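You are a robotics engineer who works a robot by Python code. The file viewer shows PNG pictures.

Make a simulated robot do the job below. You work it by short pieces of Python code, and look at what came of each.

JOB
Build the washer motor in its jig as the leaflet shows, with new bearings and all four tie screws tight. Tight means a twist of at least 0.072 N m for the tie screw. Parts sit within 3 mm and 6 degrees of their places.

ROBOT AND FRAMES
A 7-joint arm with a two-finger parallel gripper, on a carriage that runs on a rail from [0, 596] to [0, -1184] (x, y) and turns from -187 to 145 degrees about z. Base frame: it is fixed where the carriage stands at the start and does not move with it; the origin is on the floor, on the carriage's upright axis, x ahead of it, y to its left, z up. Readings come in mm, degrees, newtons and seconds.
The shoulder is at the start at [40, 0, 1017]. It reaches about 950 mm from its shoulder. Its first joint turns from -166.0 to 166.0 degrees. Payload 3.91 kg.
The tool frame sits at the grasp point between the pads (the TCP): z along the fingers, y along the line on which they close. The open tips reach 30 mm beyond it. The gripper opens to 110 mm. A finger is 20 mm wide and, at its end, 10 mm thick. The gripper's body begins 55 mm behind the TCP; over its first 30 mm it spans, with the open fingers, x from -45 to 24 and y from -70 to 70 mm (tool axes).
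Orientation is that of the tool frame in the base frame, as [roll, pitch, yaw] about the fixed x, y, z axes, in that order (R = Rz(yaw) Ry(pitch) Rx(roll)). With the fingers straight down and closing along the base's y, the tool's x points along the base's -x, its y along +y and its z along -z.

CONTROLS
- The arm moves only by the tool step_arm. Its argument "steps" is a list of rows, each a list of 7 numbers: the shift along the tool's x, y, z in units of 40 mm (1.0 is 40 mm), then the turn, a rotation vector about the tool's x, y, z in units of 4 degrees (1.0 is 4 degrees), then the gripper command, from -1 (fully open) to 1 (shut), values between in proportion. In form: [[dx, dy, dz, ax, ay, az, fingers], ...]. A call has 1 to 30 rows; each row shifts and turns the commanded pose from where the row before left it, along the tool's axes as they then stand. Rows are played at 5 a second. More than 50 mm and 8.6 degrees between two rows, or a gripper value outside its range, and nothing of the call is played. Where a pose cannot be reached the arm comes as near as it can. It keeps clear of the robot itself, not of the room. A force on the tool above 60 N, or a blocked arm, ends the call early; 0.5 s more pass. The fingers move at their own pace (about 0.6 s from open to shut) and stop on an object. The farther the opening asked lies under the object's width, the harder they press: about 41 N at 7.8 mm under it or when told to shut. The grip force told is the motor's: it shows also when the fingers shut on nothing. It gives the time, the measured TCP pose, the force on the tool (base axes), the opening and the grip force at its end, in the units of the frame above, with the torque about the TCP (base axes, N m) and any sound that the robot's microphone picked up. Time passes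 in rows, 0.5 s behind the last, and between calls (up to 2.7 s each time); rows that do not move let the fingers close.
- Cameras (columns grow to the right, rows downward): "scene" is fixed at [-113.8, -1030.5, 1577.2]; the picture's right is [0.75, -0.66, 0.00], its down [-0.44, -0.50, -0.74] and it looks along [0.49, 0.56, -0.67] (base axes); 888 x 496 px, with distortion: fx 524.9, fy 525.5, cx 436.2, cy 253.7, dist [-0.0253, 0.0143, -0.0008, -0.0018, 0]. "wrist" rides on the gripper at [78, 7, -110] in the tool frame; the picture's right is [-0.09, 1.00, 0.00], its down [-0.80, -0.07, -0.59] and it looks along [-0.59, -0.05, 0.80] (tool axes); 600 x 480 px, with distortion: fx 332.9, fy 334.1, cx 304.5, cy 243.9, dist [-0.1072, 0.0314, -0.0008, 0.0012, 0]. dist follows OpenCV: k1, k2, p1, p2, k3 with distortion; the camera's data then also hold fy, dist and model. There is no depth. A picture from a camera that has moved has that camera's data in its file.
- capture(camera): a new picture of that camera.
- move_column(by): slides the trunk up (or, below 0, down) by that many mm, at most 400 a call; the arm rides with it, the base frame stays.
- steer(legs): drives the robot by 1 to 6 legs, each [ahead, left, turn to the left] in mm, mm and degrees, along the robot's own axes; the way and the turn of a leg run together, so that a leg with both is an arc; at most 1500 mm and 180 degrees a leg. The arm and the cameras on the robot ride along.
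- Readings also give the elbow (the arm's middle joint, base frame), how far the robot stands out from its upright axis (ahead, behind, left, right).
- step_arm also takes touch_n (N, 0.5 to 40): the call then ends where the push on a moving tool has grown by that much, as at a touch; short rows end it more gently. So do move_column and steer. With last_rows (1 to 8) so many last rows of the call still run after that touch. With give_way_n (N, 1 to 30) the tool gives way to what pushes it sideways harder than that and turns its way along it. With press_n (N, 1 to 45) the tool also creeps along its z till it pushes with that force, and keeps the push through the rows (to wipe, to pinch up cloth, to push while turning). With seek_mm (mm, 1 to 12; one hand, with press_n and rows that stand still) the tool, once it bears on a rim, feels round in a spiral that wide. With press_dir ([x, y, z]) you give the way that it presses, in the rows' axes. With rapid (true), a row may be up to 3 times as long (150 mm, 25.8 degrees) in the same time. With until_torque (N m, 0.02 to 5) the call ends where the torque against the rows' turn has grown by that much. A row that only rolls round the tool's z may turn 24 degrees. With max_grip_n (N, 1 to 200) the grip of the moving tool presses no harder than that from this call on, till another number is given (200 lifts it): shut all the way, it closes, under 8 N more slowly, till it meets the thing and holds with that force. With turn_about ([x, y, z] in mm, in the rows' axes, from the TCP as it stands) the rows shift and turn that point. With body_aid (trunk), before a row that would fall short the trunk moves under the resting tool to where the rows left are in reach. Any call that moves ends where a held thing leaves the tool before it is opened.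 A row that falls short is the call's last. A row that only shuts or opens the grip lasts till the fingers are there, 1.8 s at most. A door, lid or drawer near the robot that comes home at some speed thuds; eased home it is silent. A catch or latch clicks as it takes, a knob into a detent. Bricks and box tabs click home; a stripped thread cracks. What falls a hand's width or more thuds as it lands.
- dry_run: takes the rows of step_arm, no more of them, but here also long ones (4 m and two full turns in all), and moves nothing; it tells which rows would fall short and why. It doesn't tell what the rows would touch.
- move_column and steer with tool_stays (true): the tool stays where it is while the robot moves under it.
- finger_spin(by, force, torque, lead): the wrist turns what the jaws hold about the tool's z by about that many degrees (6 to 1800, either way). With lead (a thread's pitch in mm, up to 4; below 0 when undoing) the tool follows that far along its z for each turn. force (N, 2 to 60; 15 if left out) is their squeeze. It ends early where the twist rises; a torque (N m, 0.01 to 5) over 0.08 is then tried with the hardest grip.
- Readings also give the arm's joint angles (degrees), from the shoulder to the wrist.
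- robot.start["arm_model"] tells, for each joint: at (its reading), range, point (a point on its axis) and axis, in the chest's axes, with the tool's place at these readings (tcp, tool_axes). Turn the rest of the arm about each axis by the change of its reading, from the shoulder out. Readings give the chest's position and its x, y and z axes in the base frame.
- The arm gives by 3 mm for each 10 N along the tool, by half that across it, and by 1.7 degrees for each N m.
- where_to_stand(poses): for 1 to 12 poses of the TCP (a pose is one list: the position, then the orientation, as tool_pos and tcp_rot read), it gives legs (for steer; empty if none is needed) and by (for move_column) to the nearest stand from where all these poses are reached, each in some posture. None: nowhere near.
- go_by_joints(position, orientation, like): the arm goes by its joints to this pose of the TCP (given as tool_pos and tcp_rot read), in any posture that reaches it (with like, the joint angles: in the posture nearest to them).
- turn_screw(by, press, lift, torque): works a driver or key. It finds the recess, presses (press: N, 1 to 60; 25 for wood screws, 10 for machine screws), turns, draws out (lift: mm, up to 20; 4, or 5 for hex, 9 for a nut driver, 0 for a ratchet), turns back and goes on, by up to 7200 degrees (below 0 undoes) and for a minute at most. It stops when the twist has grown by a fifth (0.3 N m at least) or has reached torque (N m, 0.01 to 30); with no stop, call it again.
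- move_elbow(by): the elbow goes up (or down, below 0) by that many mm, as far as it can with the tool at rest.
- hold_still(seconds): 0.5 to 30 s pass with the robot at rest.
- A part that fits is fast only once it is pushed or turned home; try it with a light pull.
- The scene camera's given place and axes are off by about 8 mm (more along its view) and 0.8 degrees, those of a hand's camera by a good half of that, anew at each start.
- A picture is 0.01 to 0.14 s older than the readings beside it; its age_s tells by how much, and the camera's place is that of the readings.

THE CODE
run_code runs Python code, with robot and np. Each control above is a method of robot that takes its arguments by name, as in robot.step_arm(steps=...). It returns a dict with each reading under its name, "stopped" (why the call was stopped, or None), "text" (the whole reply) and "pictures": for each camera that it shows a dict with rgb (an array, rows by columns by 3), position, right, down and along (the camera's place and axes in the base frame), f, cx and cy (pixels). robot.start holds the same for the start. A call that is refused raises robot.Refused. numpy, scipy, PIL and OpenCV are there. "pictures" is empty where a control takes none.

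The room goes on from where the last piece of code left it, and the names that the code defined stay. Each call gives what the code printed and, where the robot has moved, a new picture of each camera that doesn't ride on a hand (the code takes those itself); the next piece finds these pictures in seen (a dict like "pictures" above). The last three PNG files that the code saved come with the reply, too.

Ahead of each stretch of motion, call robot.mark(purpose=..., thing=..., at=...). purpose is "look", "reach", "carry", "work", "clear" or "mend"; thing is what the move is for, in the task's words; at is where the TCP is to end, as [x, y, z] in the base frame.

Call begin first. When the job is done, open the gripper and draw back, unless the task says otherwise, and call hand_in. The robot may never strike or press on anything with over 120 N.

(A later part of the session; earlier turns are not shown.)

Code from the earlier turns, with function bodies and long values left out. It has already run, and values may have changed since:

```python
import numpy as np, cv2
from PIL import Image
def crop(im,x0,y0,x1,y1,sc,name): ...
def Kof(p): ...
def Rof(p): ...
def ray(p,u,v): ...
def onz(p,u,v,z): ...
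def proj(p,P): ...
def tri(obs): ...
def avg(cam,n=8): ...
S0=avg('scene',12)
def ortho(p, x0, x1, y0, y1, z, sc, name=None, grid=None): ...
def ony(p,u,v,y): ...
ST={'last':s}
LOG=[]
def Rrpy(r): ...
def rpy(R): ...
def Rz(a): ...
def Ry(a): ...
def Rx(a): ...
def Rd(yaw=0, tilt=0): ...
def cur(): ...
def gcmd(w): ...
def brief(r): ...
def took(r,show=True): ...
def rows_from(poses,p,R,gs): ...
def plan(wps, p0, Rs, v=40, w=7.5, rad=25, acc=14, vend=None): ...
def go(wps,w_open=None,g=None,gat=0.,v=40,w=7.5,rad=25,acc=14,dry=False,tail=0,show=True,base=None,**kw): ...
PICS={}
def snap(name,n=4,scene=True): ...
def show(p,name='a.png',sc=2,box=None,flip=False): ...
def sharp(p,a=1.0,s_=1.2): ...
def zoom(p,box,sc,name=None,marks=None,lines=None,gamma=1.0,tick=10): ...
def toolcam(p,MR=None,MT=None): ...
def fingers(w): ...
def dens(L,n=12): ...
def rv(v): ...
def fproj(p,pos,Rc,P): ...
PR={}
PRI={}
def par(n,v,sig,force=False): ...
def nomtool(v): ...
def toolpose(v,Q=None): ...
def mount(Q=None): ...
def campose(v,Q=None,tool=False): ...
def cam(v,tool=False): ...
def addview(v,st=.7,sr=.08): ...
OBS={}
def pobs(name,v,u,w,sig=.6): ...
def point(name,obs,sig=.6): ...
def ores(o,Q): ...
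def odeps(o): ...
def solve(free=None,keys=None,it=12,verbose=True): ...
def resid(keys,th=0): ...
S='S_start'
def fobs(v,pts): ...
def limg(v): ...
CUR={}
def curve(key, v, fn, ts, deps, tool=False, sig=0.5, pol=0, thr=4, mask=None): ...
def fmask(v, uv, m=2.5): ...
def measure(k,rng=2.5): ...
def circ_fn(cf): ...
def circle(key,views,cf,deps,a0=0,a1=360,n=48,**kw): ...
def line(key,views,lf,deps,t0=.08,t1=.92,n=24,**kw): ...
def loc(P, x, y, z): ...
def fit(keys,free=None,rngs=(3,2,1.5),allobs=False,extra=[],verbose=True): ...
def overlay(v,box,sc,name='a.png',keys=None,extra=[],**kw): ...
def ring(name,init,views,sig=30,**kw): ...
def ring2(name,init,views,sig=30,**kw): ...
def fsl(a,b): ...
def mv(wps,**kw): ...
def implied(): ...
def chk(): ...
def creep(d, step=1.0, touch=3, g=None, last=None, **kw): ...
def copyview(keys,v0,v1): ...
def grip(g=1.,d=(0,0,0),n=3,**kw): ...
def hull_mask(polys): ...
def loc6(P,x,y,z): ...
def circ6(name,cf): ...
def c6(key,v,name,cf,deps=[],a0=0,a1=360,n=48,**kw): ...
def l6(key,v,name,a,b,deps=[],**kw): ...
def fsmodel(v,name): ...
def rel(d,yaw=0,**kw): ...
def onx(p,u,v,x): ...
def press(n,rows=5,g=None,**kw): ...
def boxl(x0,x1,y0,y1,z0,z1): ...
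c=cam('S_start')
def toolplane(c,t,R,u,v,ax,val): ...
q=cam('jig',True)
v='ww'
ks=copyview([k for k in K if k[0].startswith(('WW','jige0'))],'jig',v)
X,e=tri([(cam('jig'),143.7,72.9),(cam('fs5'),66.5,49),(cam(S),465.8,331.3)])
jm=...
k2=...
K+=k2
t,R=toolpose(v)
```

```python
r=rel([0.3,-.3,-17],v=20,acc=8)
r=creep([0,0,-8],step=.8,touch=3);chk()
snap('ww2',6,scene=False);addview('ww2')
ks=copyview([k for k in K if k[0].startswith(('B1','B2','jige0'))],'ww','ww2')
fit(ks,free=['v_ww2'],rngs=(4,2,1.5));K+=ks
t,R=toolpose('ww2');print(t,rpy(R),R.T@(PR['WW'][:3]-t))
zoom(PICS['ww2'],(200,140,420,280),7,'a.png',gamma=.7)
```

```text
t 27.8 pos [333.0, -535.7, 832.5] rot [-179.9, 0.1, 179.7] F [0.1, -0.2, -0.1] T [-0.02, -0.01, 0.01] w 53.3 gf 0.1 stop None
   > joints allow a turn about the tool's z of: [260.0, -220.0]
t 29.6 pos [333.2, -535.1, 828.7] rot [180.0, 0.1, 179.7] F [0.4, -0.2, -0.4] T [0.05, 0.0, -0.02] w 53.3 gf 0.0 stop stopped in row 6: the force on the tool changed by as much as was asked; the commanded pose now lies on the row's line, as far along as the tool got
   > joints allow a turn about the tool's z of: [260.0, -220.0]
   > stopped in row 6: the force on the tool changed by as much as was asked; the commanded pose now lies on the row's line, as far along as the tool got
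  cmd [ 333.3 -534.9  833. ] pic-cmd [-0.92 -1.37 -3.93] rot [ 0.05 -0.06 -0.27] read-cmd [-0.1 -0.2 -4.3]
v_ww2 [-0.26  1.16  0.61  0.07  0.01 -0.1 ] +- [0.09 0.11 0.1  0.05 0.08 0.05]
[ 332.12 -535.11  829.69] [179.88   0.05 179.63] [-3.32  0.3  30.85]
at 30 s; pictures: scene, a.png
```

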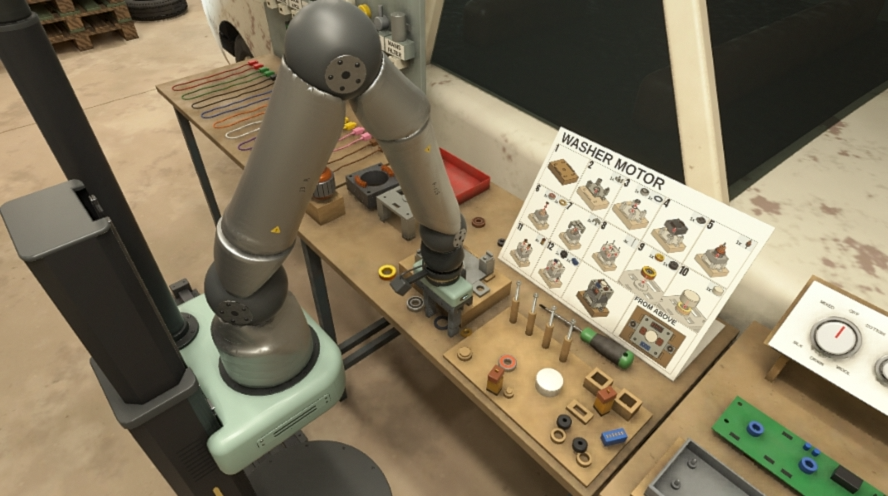

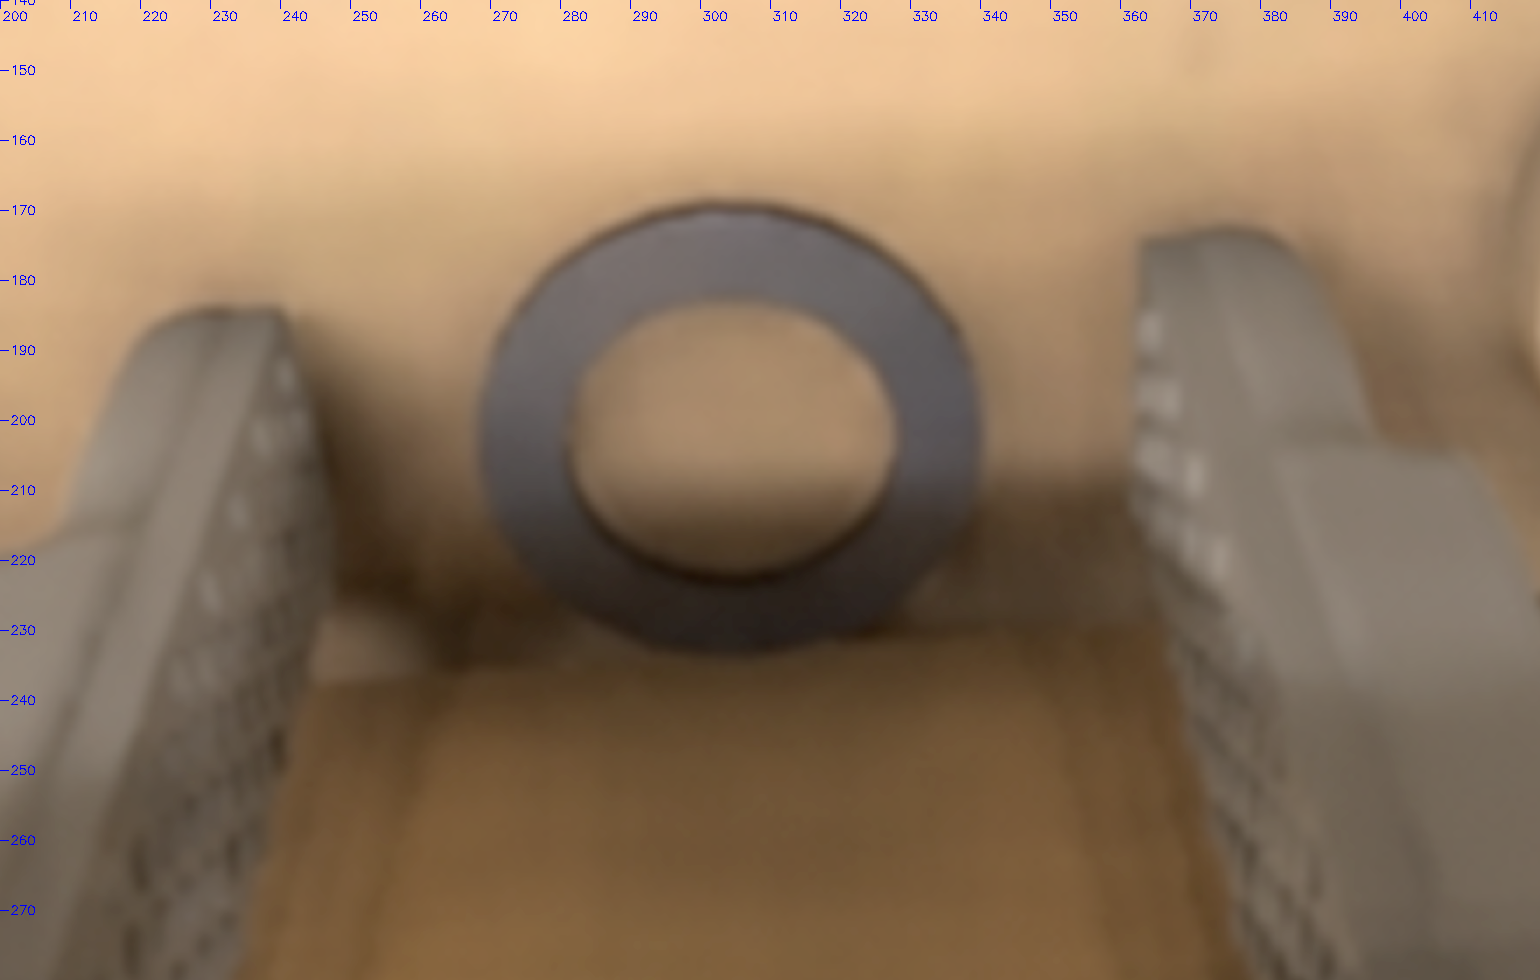

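```python
g=ST['g']
r=took(robot.step_arm(steps=[[0,0,0,0,0,0,g]]*2+[[0,0,0,0,0,0,1]]*7,press_n=2.5,max_grip_n=18));ST['g']=1.;chk()
snap('ww3',6,scene=False)
zoom(PICS['ww3'],(200,140,420,280),7,'a.png',gamma=.7)
```

```text
t 33.0 pos [333.3, -534.9, 828.7] rot [180.0, 0.0, 179.7] F [-0.4, -0.4, 3.5] T [0.02, -0.01, -0.03] w 33.2 gf 15.6 stop None
   > mean force: [-0.24, -0.11, 2.46]
   > joints allow a turn about the tool's z of: [260.0, -220.0]
  cmd [ 333.3 -534.9  833. ] pic-cmd [-0.91 -1.19 -4.  ] rot [ 0.06 -0.01 -0.23] read-cmd [ 0.   0.  -4.3]
at 33 s; pictures: scene, a.png
```

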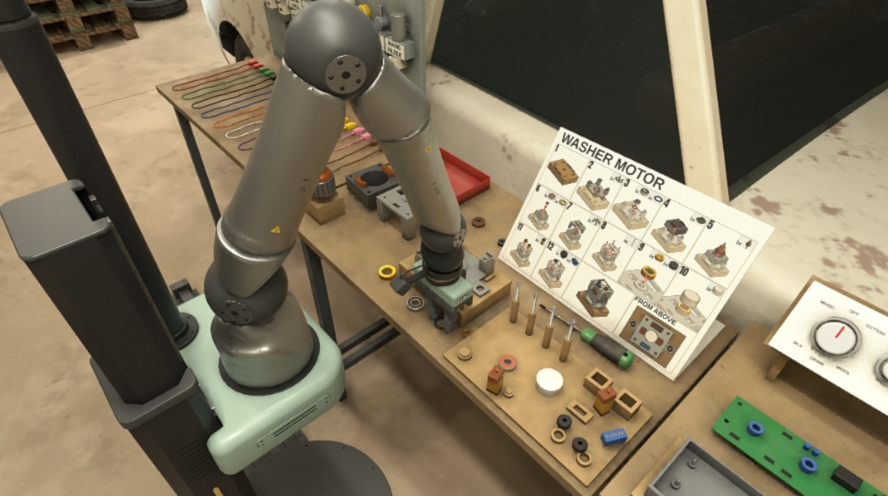

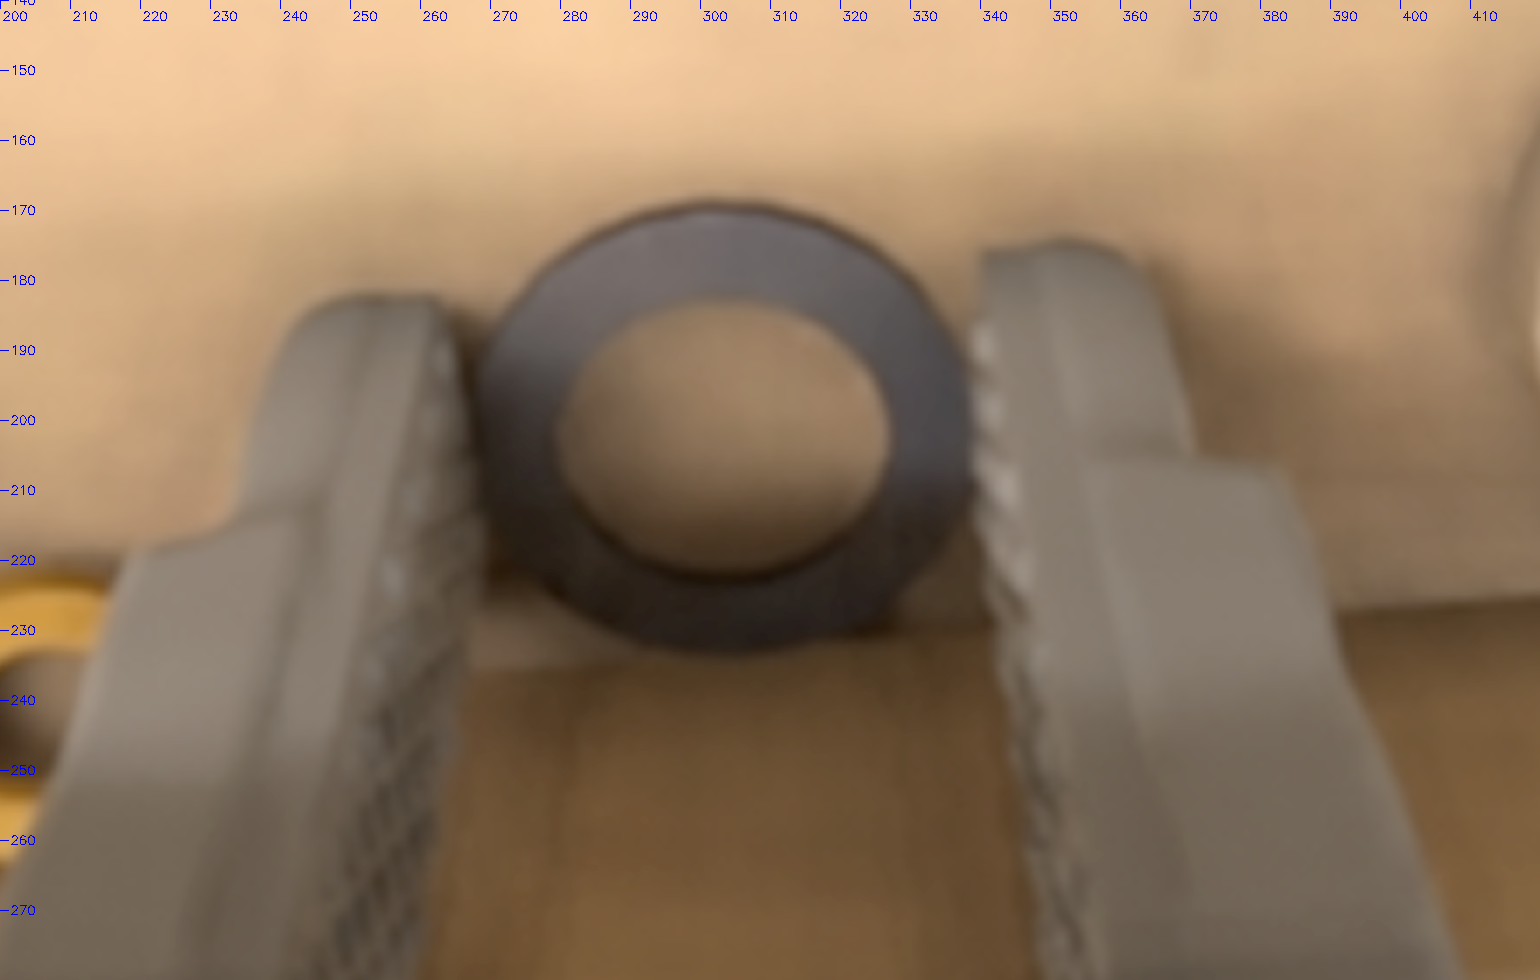

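```python
ST['cmd']=(np.array([332.6,-535.0,828.2]),Rd(-.3))
robot.mark(purpose="carry",thing="wave washer",at=[417.3,-473.5,886])
r=mv([([329,-535,860],Rd()),([329,-535,935],Rd()),([417.3,-473.5,935],Rd()),([417.3,-473.5,892],Rd())],rad=[15,30,25],v=34,acc=9);chk()
snap('ww4',6);addview('ww4')
show(PICS['ww4'],'a.png',2.5,(0,0,600,330));zoom(PICS['ww4'],(200,140,420,280),7,'b.png',gamma=.7)
```

```text
t 35.5 pos [418.6, -474.5, 891.8] rot [-179.9, 0.0, -179.8] F [0.7, 0.2, -0.5] T [-0.01, -0.01, 0.02] w 33.2 gf 15.6 stop None
   > joints allow a turn about the tool's z of: [240.0, -230.0]
  cmd [ 417.3 -473.5  892. ] pic-cmd [ 0.48  1.38 -0.08] rot [ 0.03 -0.02  0.37] read-cmd [ 1.3 -1.  -0.2]
at 36 s; pictures: scene, a.png, b.png
```

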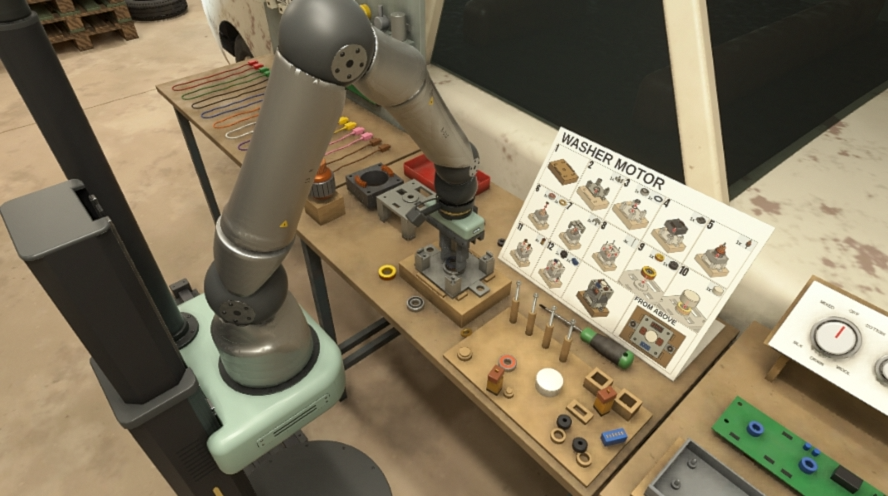

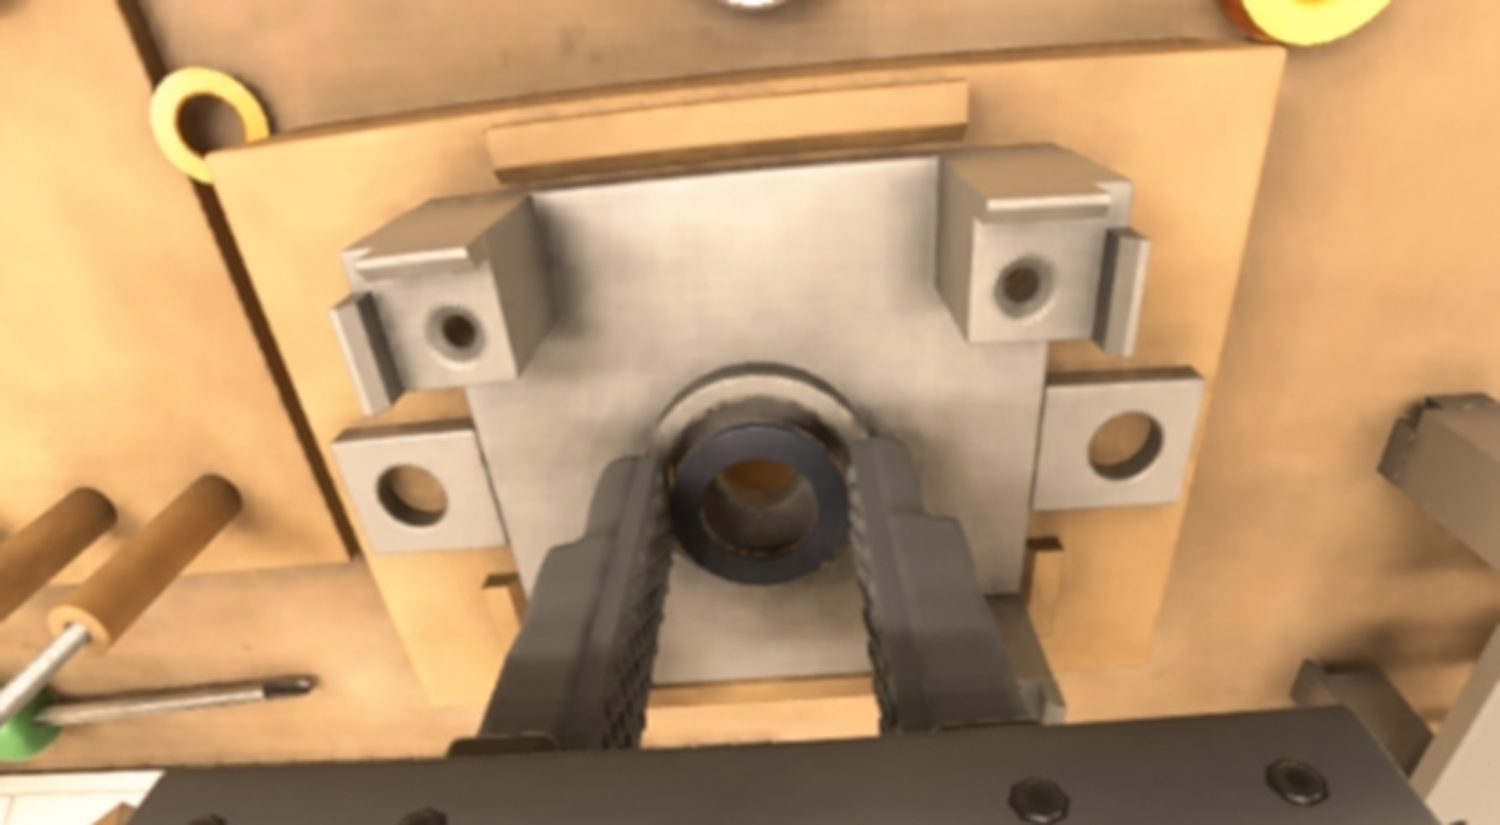

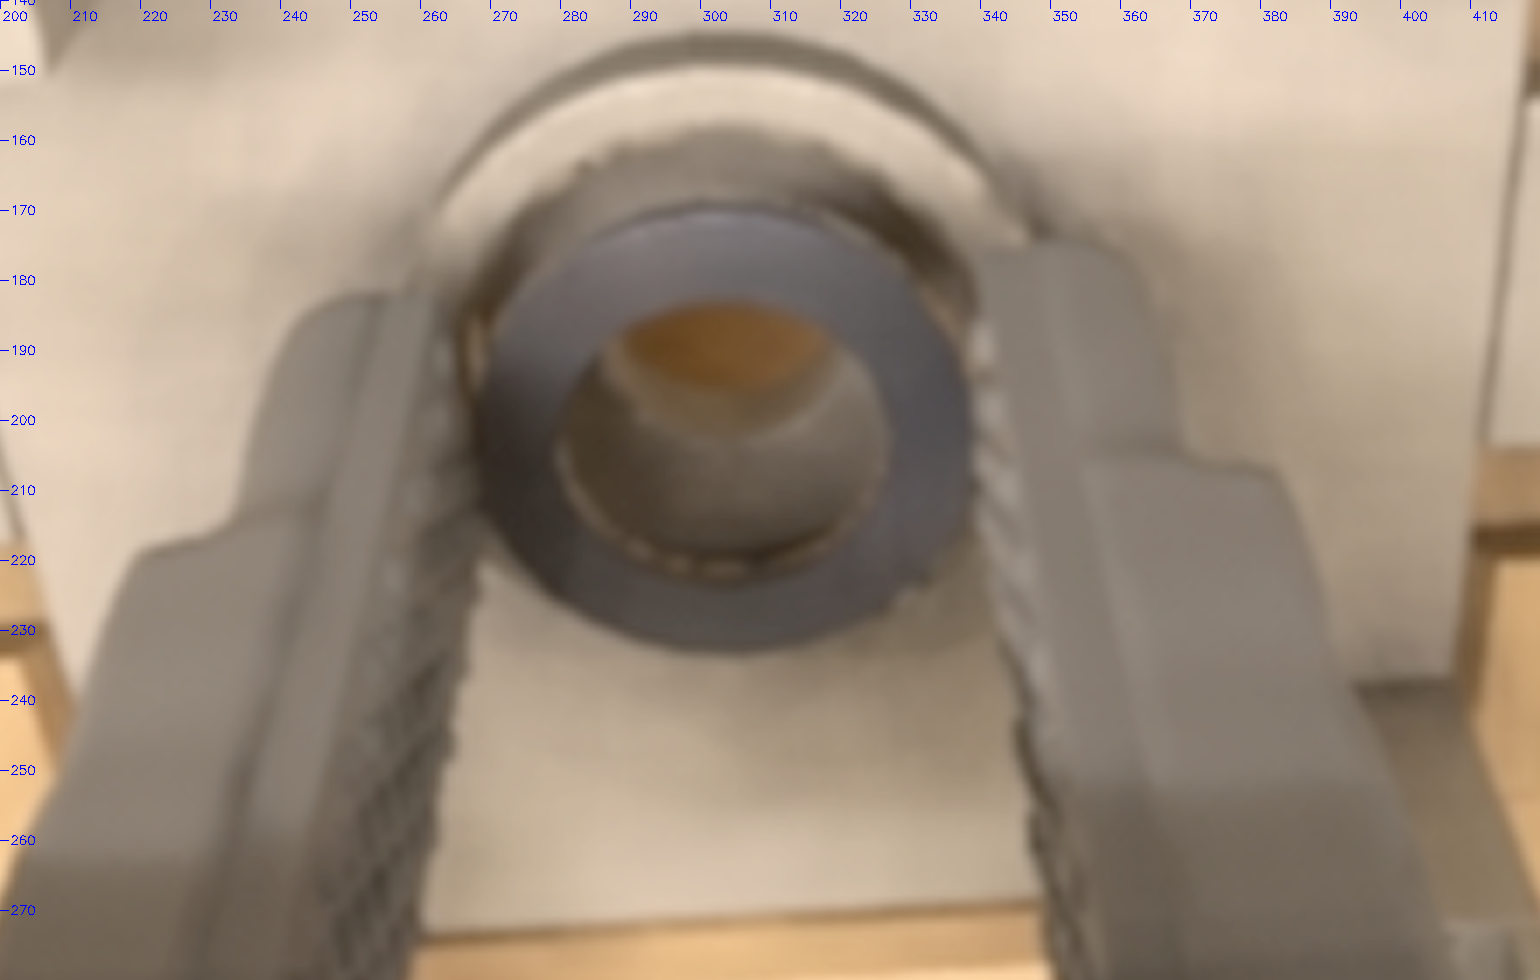

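```python
PRI['mount'][0][2]=2.4;PRI['mount'][1][2]=.15;PRI['fing'][1][1]=2
for n_ in PRI:
    if n_ not in('mount','fing','scam') and not n_.startswith('v_'): PRI[n_]=(PR[n_].copy(),PRI[n_][1])
v='ww4'
ks=copyview([k for k in K if k[0].startswith(('jige',))],'fs4',v)
for k in ks: CUR[k]['mask']=hull_mask([[(130,125),(135,100),(170,78),(425,55),(462,92),(485,150),(473,203),(420,205),(400,300),(200,300),(148,222)]])
fit(ks,free=['v_'+v],rngs=(4,3,2));K+=ks
par('FS2',[420.55,-473.45,847.3,0],5)
def fsfix(v,bo=(150,210),extra=True):
    ks=[];F='FS2';D=[F,'FSd','FSp']
    for i,sy in enumerate((-1,1)):
        ks+=circle('f2e%d'%i,[v],lambda Q,sy=sy:[*loc(Q[F],0,sy*Q['FSd'][0],0),Q['FSd'][1]],D)
        ks+=circle('f2c%d'%i,[v],lambda Q,sy=sy:[*loc(Q[F],-Q['FSp'][2],sy*Q['FSp'][2],Q['FSp'][3]),Q['FSp'][4]],D,n=24)
        ks+=line('f2l%d'%i,[v],lambda Q,sy=sy:(loc(Q[F],sy*Q['FSp'][0],-28,0),loc(Q[F],sy*Q['FSp'][0],28,0)),D)
    if bo: ks+=circle('f2bo',[v],lambda Q:[*loc(Q[F],0,0,Q['FSd'][4]),Q['FSd'][2]],D,a0=bo[0],a1=bo[1],n=20)
    return ks
k2=fsfix(v,(130,230));fit(k2,free=['FS2'],rngs=(3,2));K+=k2
fit(K,allobs=True,rngs=(1.5,1.5),verbose=['mount','fing','JIG','JH','FS2','v_'+v,'WW','B1','B2','COIL','FSd','FSp'])
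for vv in('fs3','ww2','ww4'): print(vv,toolpose(vv)[0])
# washer in tool frame
par('WWt',[-3.2,0,28.5,16.7,11.2],np.array([5,5,.1,1,1]),force=True)
k3=circle('wwto',[v],lambda Q:Q['WWt'][:4],['WWt'],tool=True,a0=125,a1=235,n=20)+circle('wwti',[v],lambda Q:Q['WWt'][[0,1,2,4]],['WWt'],tool=True,a0=-80,a1=80,n=20)+circle('wwto2',[v],lambda Q:Q['WWt'][:4],['WWt'],tool=True,a0=40,a1=70,n=8)+circle('wwto3',[v],lambda Q:Q['WWt'][:4],['WWt'],tool=True,a0=-70,a1=-40,n=8)
fit(k3,free=['WWt'],rngs=(2,1.5))
t,R=toolpose(v);print('washer',t+R@PR['WWt'][:3],'seat',PR['FS2'])
overlay(v,(120,50,500,290),4,'a.png')
```

```text
v_ww4 [ 0.22 -0.18  0.14 -0.02 -0.01 -0.05] +- [0.1  0.16 0.13 0.08 0.07 0.05]
FS2 [ 420.58 -472.29  847.46   -0.1 ] +- [0.06 0.06 0.13 0.06]
B1 [ 324.75 -466.37  810.49   16.87   14.83   10.45    8.37] +- [0.7  0.31 0.48 0.08 0.07 0.06 0.07]
B2 [ 352.25 -685.64  816.99   15.48   15.44    7.11    6.  ] +- [ 0.81  0.77  0.69  0.11  0.11  0.11 10.  ]
COIL [ 336.21 -359.71  811.44   18.14   10.97] +- [0.7  0.33 0.43 0.08 0.06]
FS2 [ 420.62 -472.4   848.45   -0.08] +- [0.74 0.33 0.55 0.11]
FSd [73.76  7.61 22.78 18.94  7.41  8.72] +- [0.18 0.04 0.07 0.08 0.13 0.06]
FSp [55.38 55.37 41.86 29.96  4.37] +- [0.14 0.14 0.11 0.18 0.03]
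JH [ 420.67 -473.17  839.5    12.15] +- [0.76 0.36 0.55 0.12]
JIG [ 420.63 -473.22  839.29   -0.01   67.94   94.87] +- [0.74 0.31 0.4  0.08 0.16 0.19]
WW [ 335.4  -535.    799.8    16.71   11.27] +- [0.72 0.35 0.52 0.07 0.07]
fing [ 0.75 28.69  9.49] +- [0.41 1.17 0.16]
mount [-2.76  1.63  2.42  0.4  -0.55 -0.06] +- [0.67 0.24 0.15 0.05 0.07 0.07]
v_ww4 [ 0.24 -0.27 -0.04 -0.04  0.01 -0.04] +- [0.27 0.29 0.29 0.07 0.06 0.06]
fs3 [ 347.96 -231.44  837.32]
ww2 [ 332.32 -535.28  829.48]
ww4 [ 418.02 -472.39  891.88]
WWt [-3.67 -0.13 28.5  17.08 11.14] +- [0.12 0.09 0.1  0.08 0.12]
washer [ 421.7  -472.5   863.38] seat [ 420.62 -472.4   848.45   -0.08]
at 36 s; pictures: a.png
```

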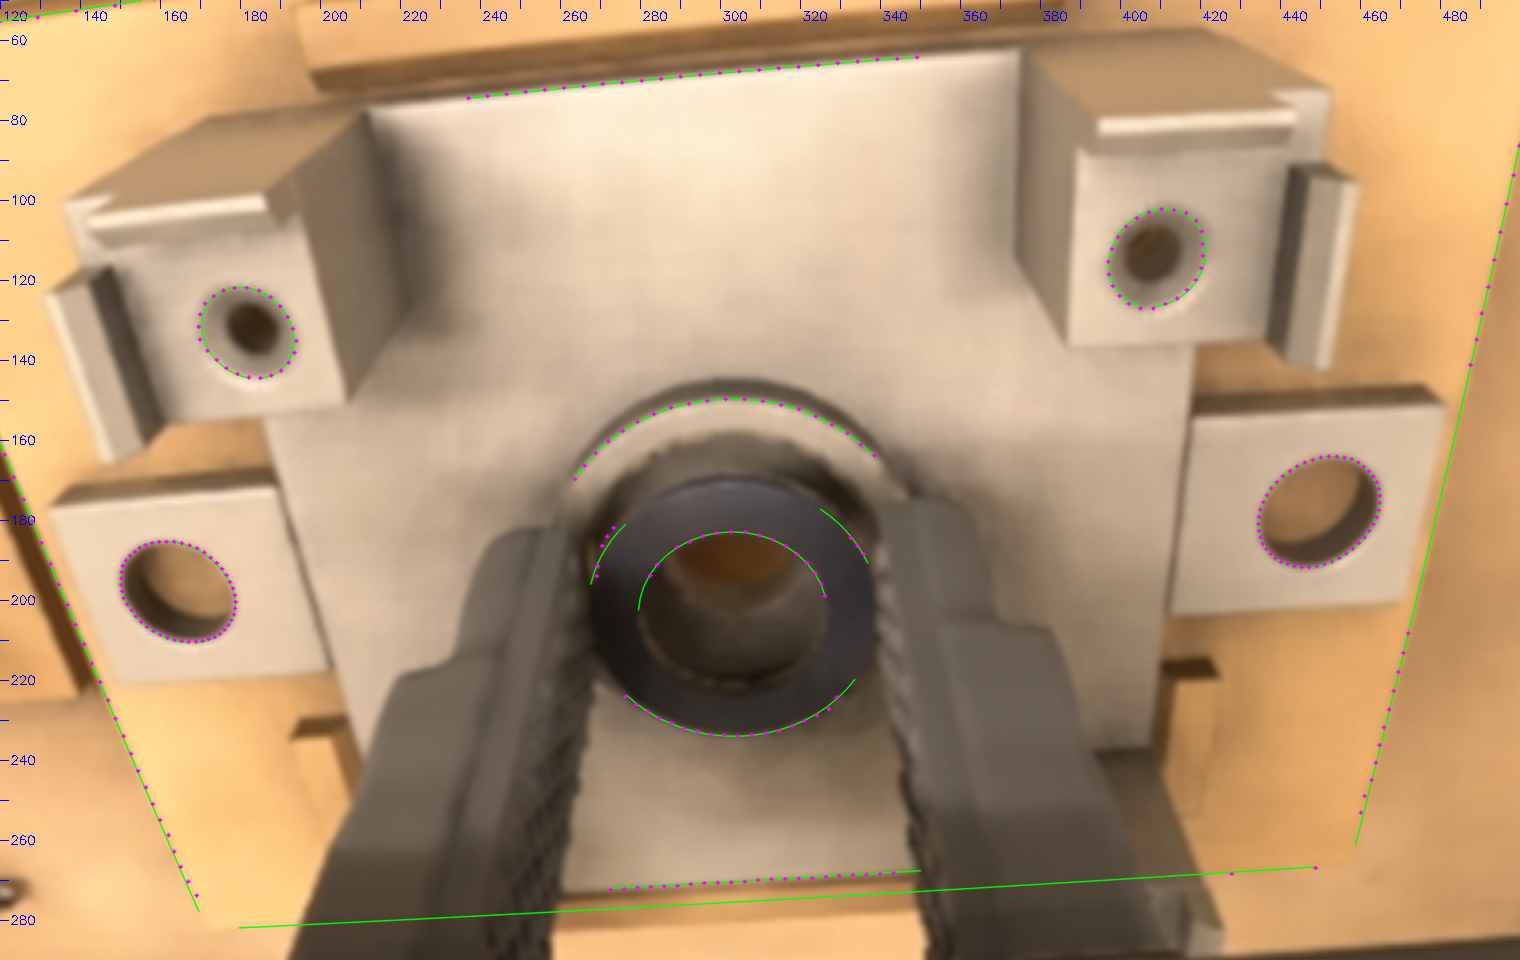

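```python
r=rel([-1.0,0.1,-3.5],v=10,acc=6)
r=creep([0,0,-5],step=.8,touch=2.5);t,R=chk()
ST['cmd']=(np.array([*ST['cmd'][0][:2],886.0]),ST['cmd'][1])
robot.mark(purpose="clear",thing="wave washer",at=[416.3,-473.4,886])
r=grip(gcmd(48),(0,0,0),n=3,max_grip_n=200)
snap('ww5',6,scene=False);addview('ww5')
zoom(PICS['ww5'],(200,130,420,280),7,'b.png',gamma=.6)
```

```text
t 36.2 pos [415.9, -473.7, 889.6] rot [-179.9, 0.0, -179.8] F [-0.2, -0.3, 0.5] T [0.01, 0.0, -0.03] w 33.2 gf 15.1 stop None
   > joints allow a turn about the tool's z of: [240.0, -230.0]
t 38.3 pos [417.0, -473.2, 885.5] rot [-179.9, 0.0, -179.8] F [0.6, 0.3, 0.8] T [0.03, 0.03, 0.01] w 33.2 gf 15.4 stop stopped in row 7: the force on the tool changed by as much as was asked; the commanded pose now lies on the row's line, as far along as the tool got
   > joints allow a turn about the tool's z of: [240.0, -230.0]
   > stopped in row 7: the force on the tool changed by as much as was asked; the commanded pose now lies on the row's line, as far along as the tool got
  cmd [ 416.3 -473.4  888.5] pic-cmd [ 0.28  0.61 -3.36] rot [ 0.04 -0.18  0.32] read-cmd [ 0.7  0.2 -3. ]
t 39.0 pos [417.0, -473.2, 885.5] rot [-179.9, 0.0, -179.8] F [-0.4, -1.0, -0.7] T [0.0, 0.02, 0.01] w 48.3 gf 0.0 stop None
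   > mean force: [0.28, -0.06, 0.13]
   > joints allow a turn about the tool's z of: [240.0, -230.0]
at 39 s; pictures: scene, b.png
```

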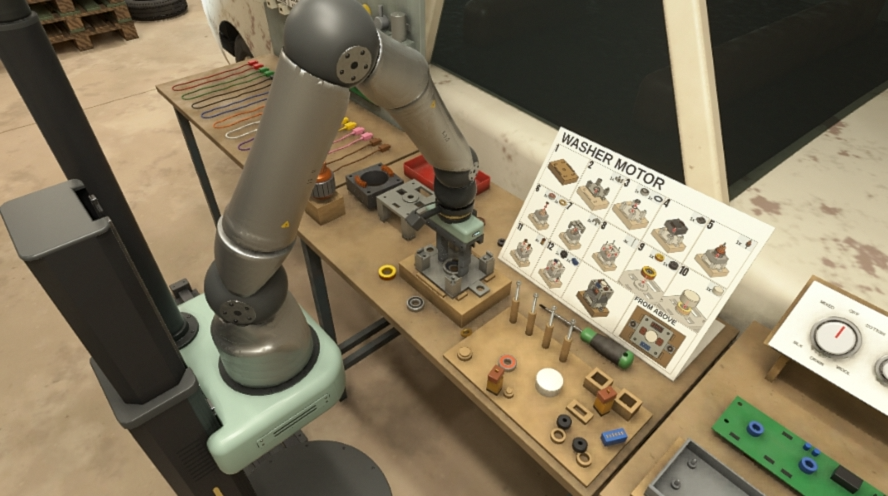

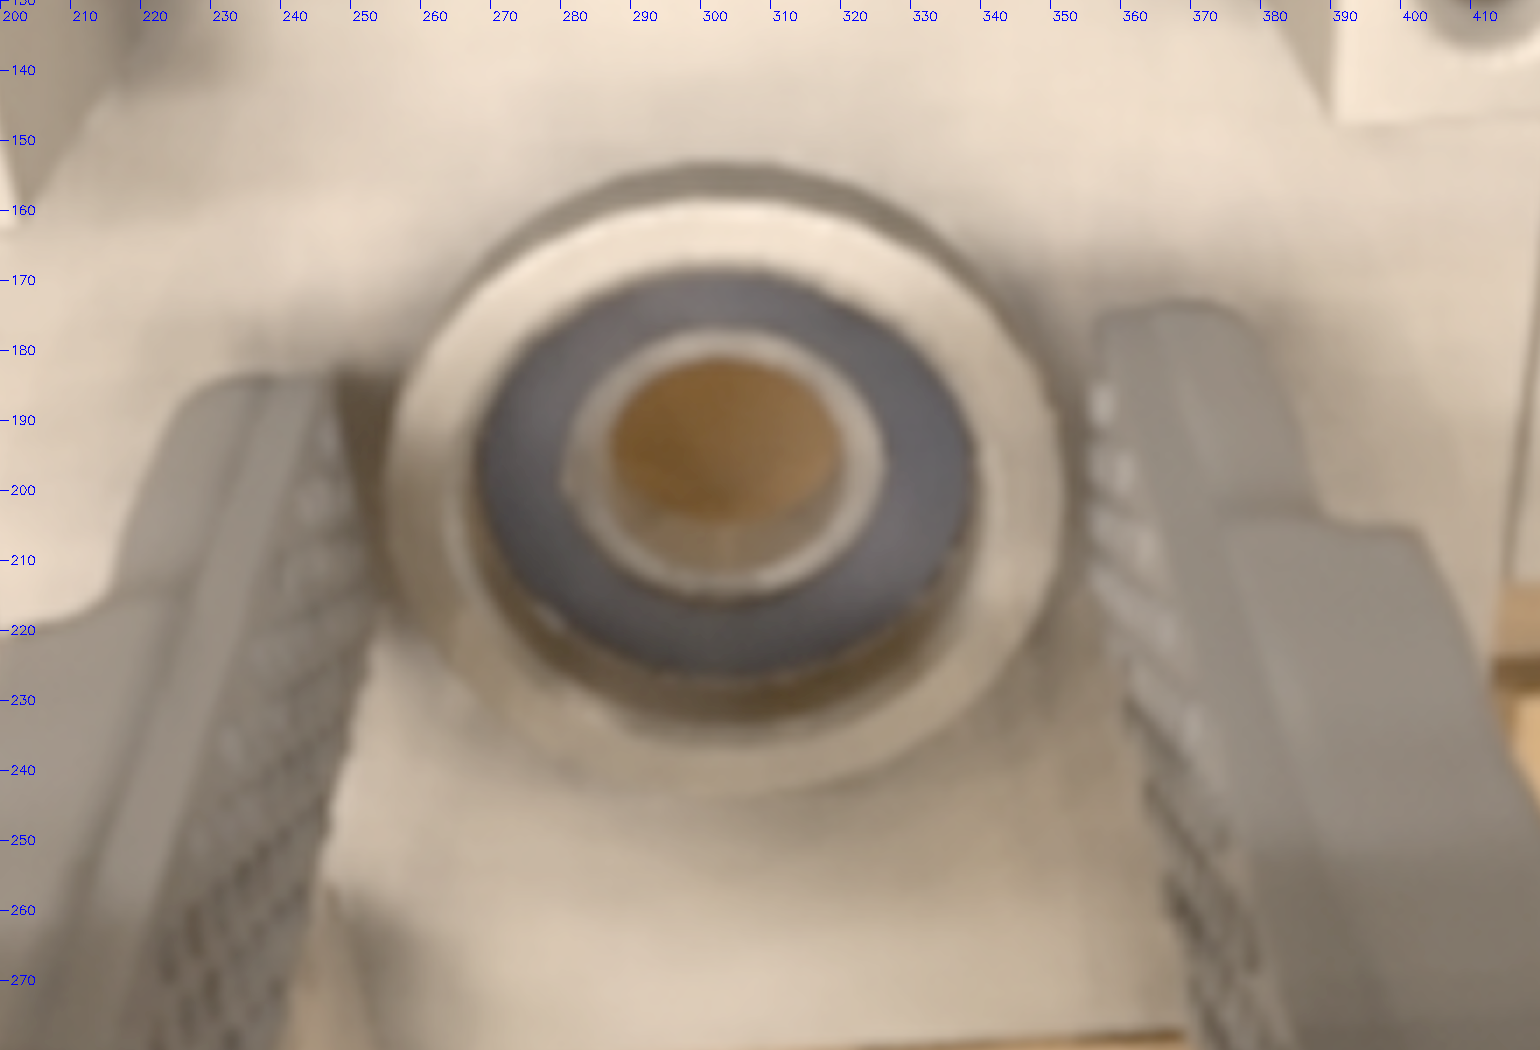

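```python
v='ww5'
k2=fsfix(v,(100,260));fit(k2,free=['v_'+v],rngs=(3,2,1.5));K+=k2
par('WWs',[420.6,-472.4,850,17.05,11.1],np.array([3,3,5,.05,.05]),force=True)
k3=circle('wso',[v],lambda Q:Q['WWs'][:4],['WWs'],a0=-90,a1=90,n=24)+circle('wsi',[v],lambda Q:Q['WWs'][[0,1,2,4]],['WWs'],a0=85,a1=275,n=24)
fit(k3,free=['WWs'],rngs=(2,1.5))
print(toolpose(v)[0])
robot.mark(purpose="reach",thing="new front bearing",at=[324.8,-466.4,836.5])
ST['cmd']=(np.array([416.6,-472.8,885.7]),Rd(.3))
r=mv([([416.6,-472.8,935],Rd()),([324.8,-466.4,935],Rd()),([324.8,-466.4,846],Rd())],rad=[28,30],v=36,acc=10);chk()
v='b1';snap(v,6,scene=False);addview(v)
ks=copyview([k for k in K if k[0].startswith(('B1','jige0','COIL'))],'jig',v)
CUR[('jige0',v)]['mask']=None
fit(ks,free=['v_'+v],rngs=(3,2,1.5));K+=ks
t,R=toolpose(v);print(t,rpy(R),R.T@(PR['B1'][:3]-t))
overlay(v,(100,100,600,300),3,'a.png')
```

```text
v_ww5 [ 0.02  0.38 -0.39 -0.01  0.06 -0.02] +- [0.06 0.06 0.11 0.06 0.06 0.05]
WWs [ 420.93 -472.54  849.21   17.05   11.1 ] +- [0.56 0.15 1.04 0.05 0.05]
[ 416.58 -472.41  884.74]
t 41.4 pos [323.9, -468.1, 844.5] rot [179.9, 0.1, 179.6] F [0.3, -0.3, 0.4] T [0.02, 0.0, 0.01] w 48.3 gf 0.1 stop None
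   > joints allow a turn about the tool's z of: [250.0, -230.0]
  cmd [ 324.8 -466.4  846. ] pic-cmd [-0.18  0.06 -2.53] rot [ 0.14 -0.13 -0.31] read-cmd [-0.9 -1.7 -1.5]
v_b1 [ 0.44 -0.01 -0.47  0.05 -0.   -0.08] +- [0.2  0.13 0.21 0.07 0.08 0.07]
[ 325.06 -466.35  843.  ] [179.8    0.14 179.61] [ 0.39 -0.14 32.51]
at 41 s; pictures: scene, a.png
```

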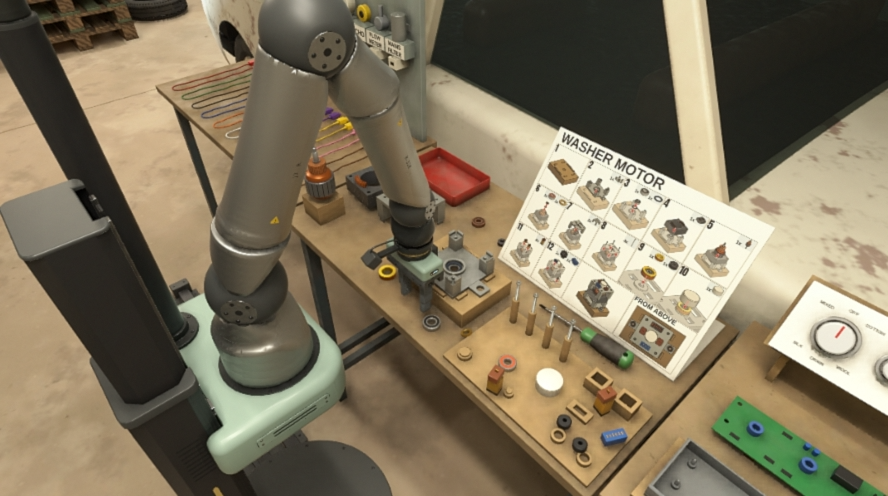

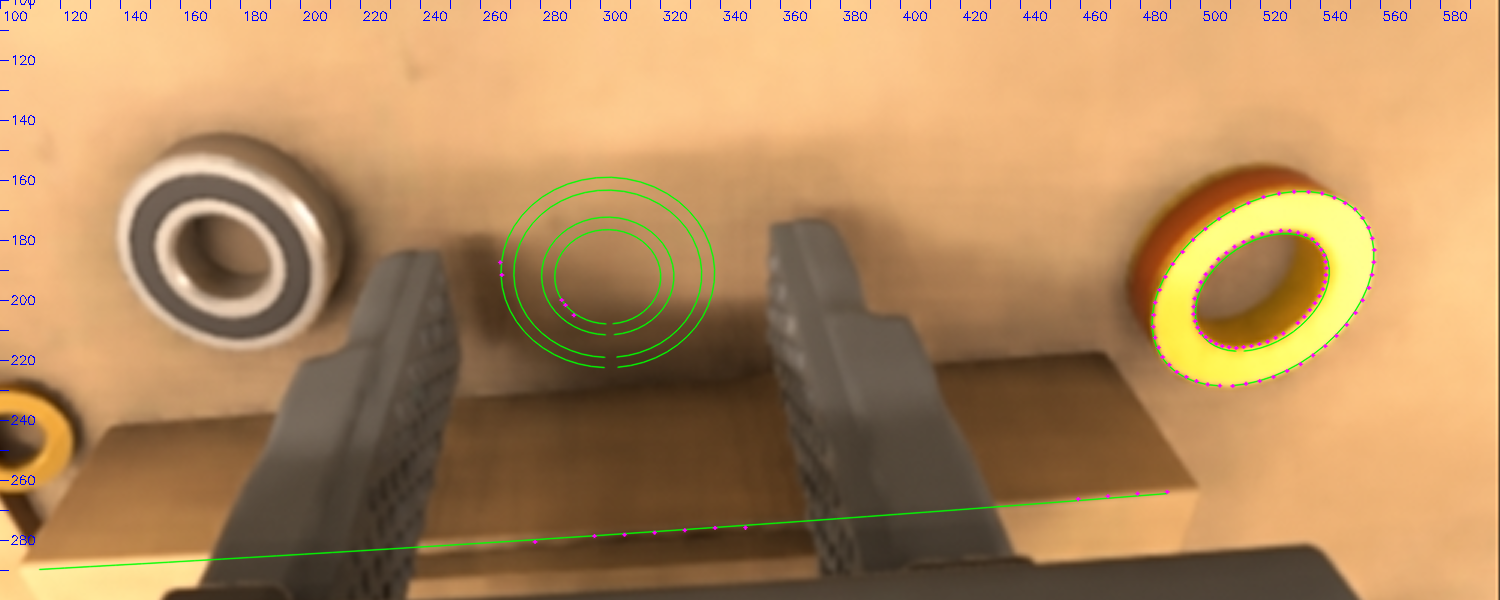

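```python
for k in list(K):
    if k[1]=='b1' and k[0].startswith('B1'): K.remove(k);OBS.pop(k,None);CUR.pop(k,None)
fit([k for k in K if k[1]=='b1'],free=['v_b1'],rngs=(2,1.5))
b=PR['B1'];X=onz(cam(v),173.3,183.5,b[2]);print(X)
par('B1n',[*X],np.array([5,5,.2]),force=True)
def b1rings(name,v,tool=False,idx=(0,1,2)):
    ks=[]
    for i in idx: ks+=circle(name+'_%d'%i,[v],lambda Q,i=i:[*Q[name][:3],[17.3,14.75,10.45,8.1][i]],[name],tool=tool)
    return ks
k3=b1rings('B1n',v);fit(k3,free=['B1n'],rngs=(3,2,1.5))
overlay(v,(90,120,260,270),6,'a.png')
Sn=avg('scene',8);PICS['S_b1']=Sn
d=np.abs(Sn['rgb'].astype(int)-S0['rgb'].astype(int)).max(-1)
Image.fromarray(cv2.resize(np.clip(d*3,0,255).astype(np.uint8)[120:,280:720],None,fx=3,fy=3)).save('b.png')
print(LOG[-1]['text'])
```

```text
v_b1 [ 0.34 -0.17 -0.28  0.05 -0.   -0.08] +- [0.3  0.29 0.35 0.07 0.08 0.07]
[ 313.77 -527.06  810.49]
B1n [ 315.42 -527.6   810.42] +- [0.12 0.13 0.19]
time: 41.4
tool_pos: [323.9, -468.1, 844.5]
tcp_rot: [179.9, 0.1, 179.6]
wrist_force: [0.3, -0.3, 0.4]
ft_torque: [0.02, 0.0, 0.01]
grip_width: 48.3
grasp_force: 0.1
joint angles: [38.2, 17.1, 32.8, 146.1, -26.2, 21.2, 18.8]
elbow: [163.5, -502.9, 1372.5]
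joints allow a turn about the tool's z of: [250.0, -230.0]
trunk travel left (down, up): [-464.0, 126.0]
robot x, y, heading: [-1.0, -430.7, -0.0]
stands out: [379.0, 209.0, 1237.0, 964.0]
chest position: [-1.5, -431.9, 1018.5]
chest axes: [[1.0, 0.0042, 0.0], [-0.0042, 1.0, 0.0001], [0.0, -0.0001, 1.0]]
at 41 s; pictures: a.png, b.png
```

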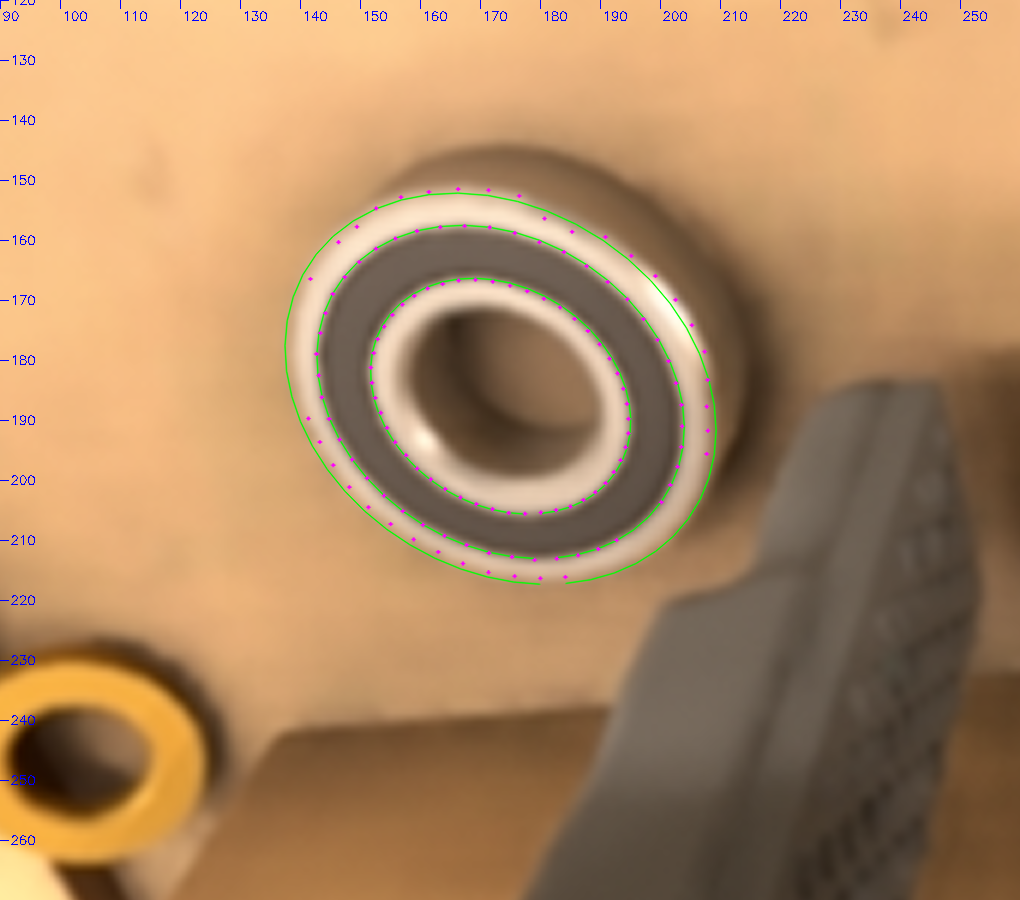

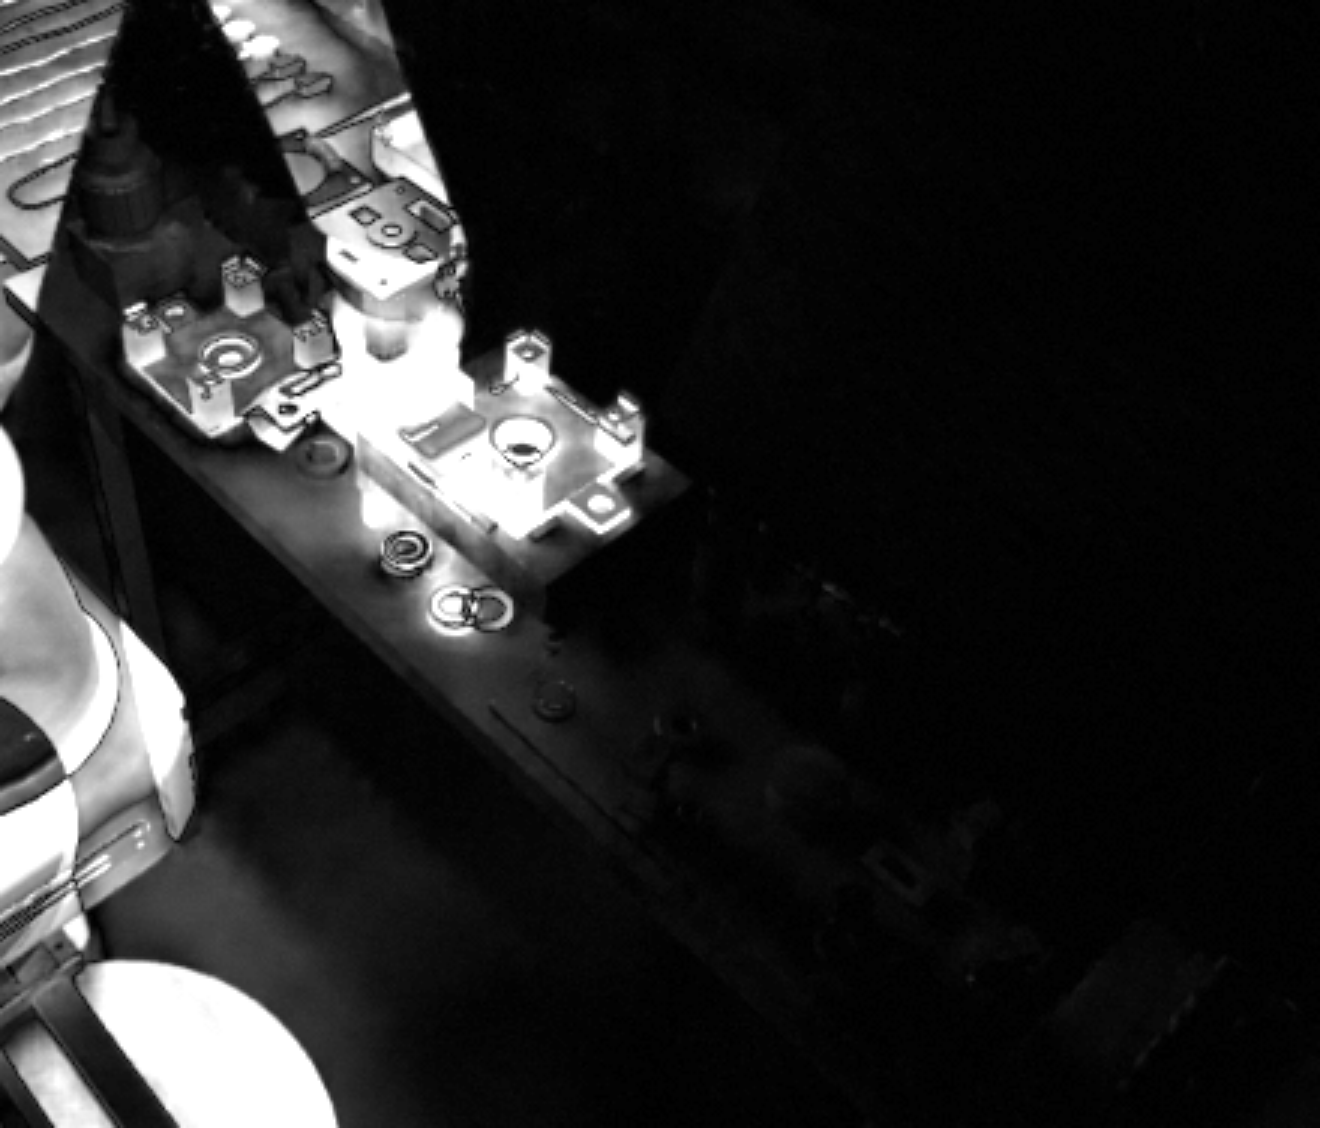

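```python
ST['cmd']=(toolpose('b1')[0],Rd(-.2))
robot.mark(purpose="mend",thing="new front bearing, at its new place",at=[315.4,-527.6,836.5])
r=mv([([324,-470,858],Rd()),([315.4,-527.6,858],Rd()),([315.4,-527.6,843.5],Rd())],rad=10,v=25,acc=9);chk()
v='b1b';snap(v,6,scene=False);addview(v)
ks=b1rings('B1n',v,idx=(1,2))
fit(ks,free=['v_'+v],rngs=(4,2,1.5))
t,R=toolpose(v);print(t,rpy(R),R.T@(PR['B1n'][:3]-t))
overlay(v,(100,100,600,300),3,'a.png')
```

```text
t 43.0 pos [316.3, -528.1, 844.7] rot [180.0, 0.1, -179.9] F [0.2, 1.0, 0.7] T [0.02, -0.04, -0.01] w 48.3 gf 0.1 stop None
   > joints allow a turn about the tool's z of: [260.0, -220.0]
  cmd [ 315.4 -527.6  843.5] pic-cmd [ 0.69 -0.68  1.6 ] rot [ 0.09 -0.08  0.25] read-cmd [ 0.9 -0.5  1.2]
v_b1b [ 0.3  -0.46  0.09 -0.   -0.    0.  ] +- [0.28 0.13 0.52 0.08 0.08 0.08]
[ 316.39 -528.75  845.19] [ 179.92    0.09 -179.75] [ 1.01  1.1  34.77]
at 43 s; pictures: scene, a.png
```

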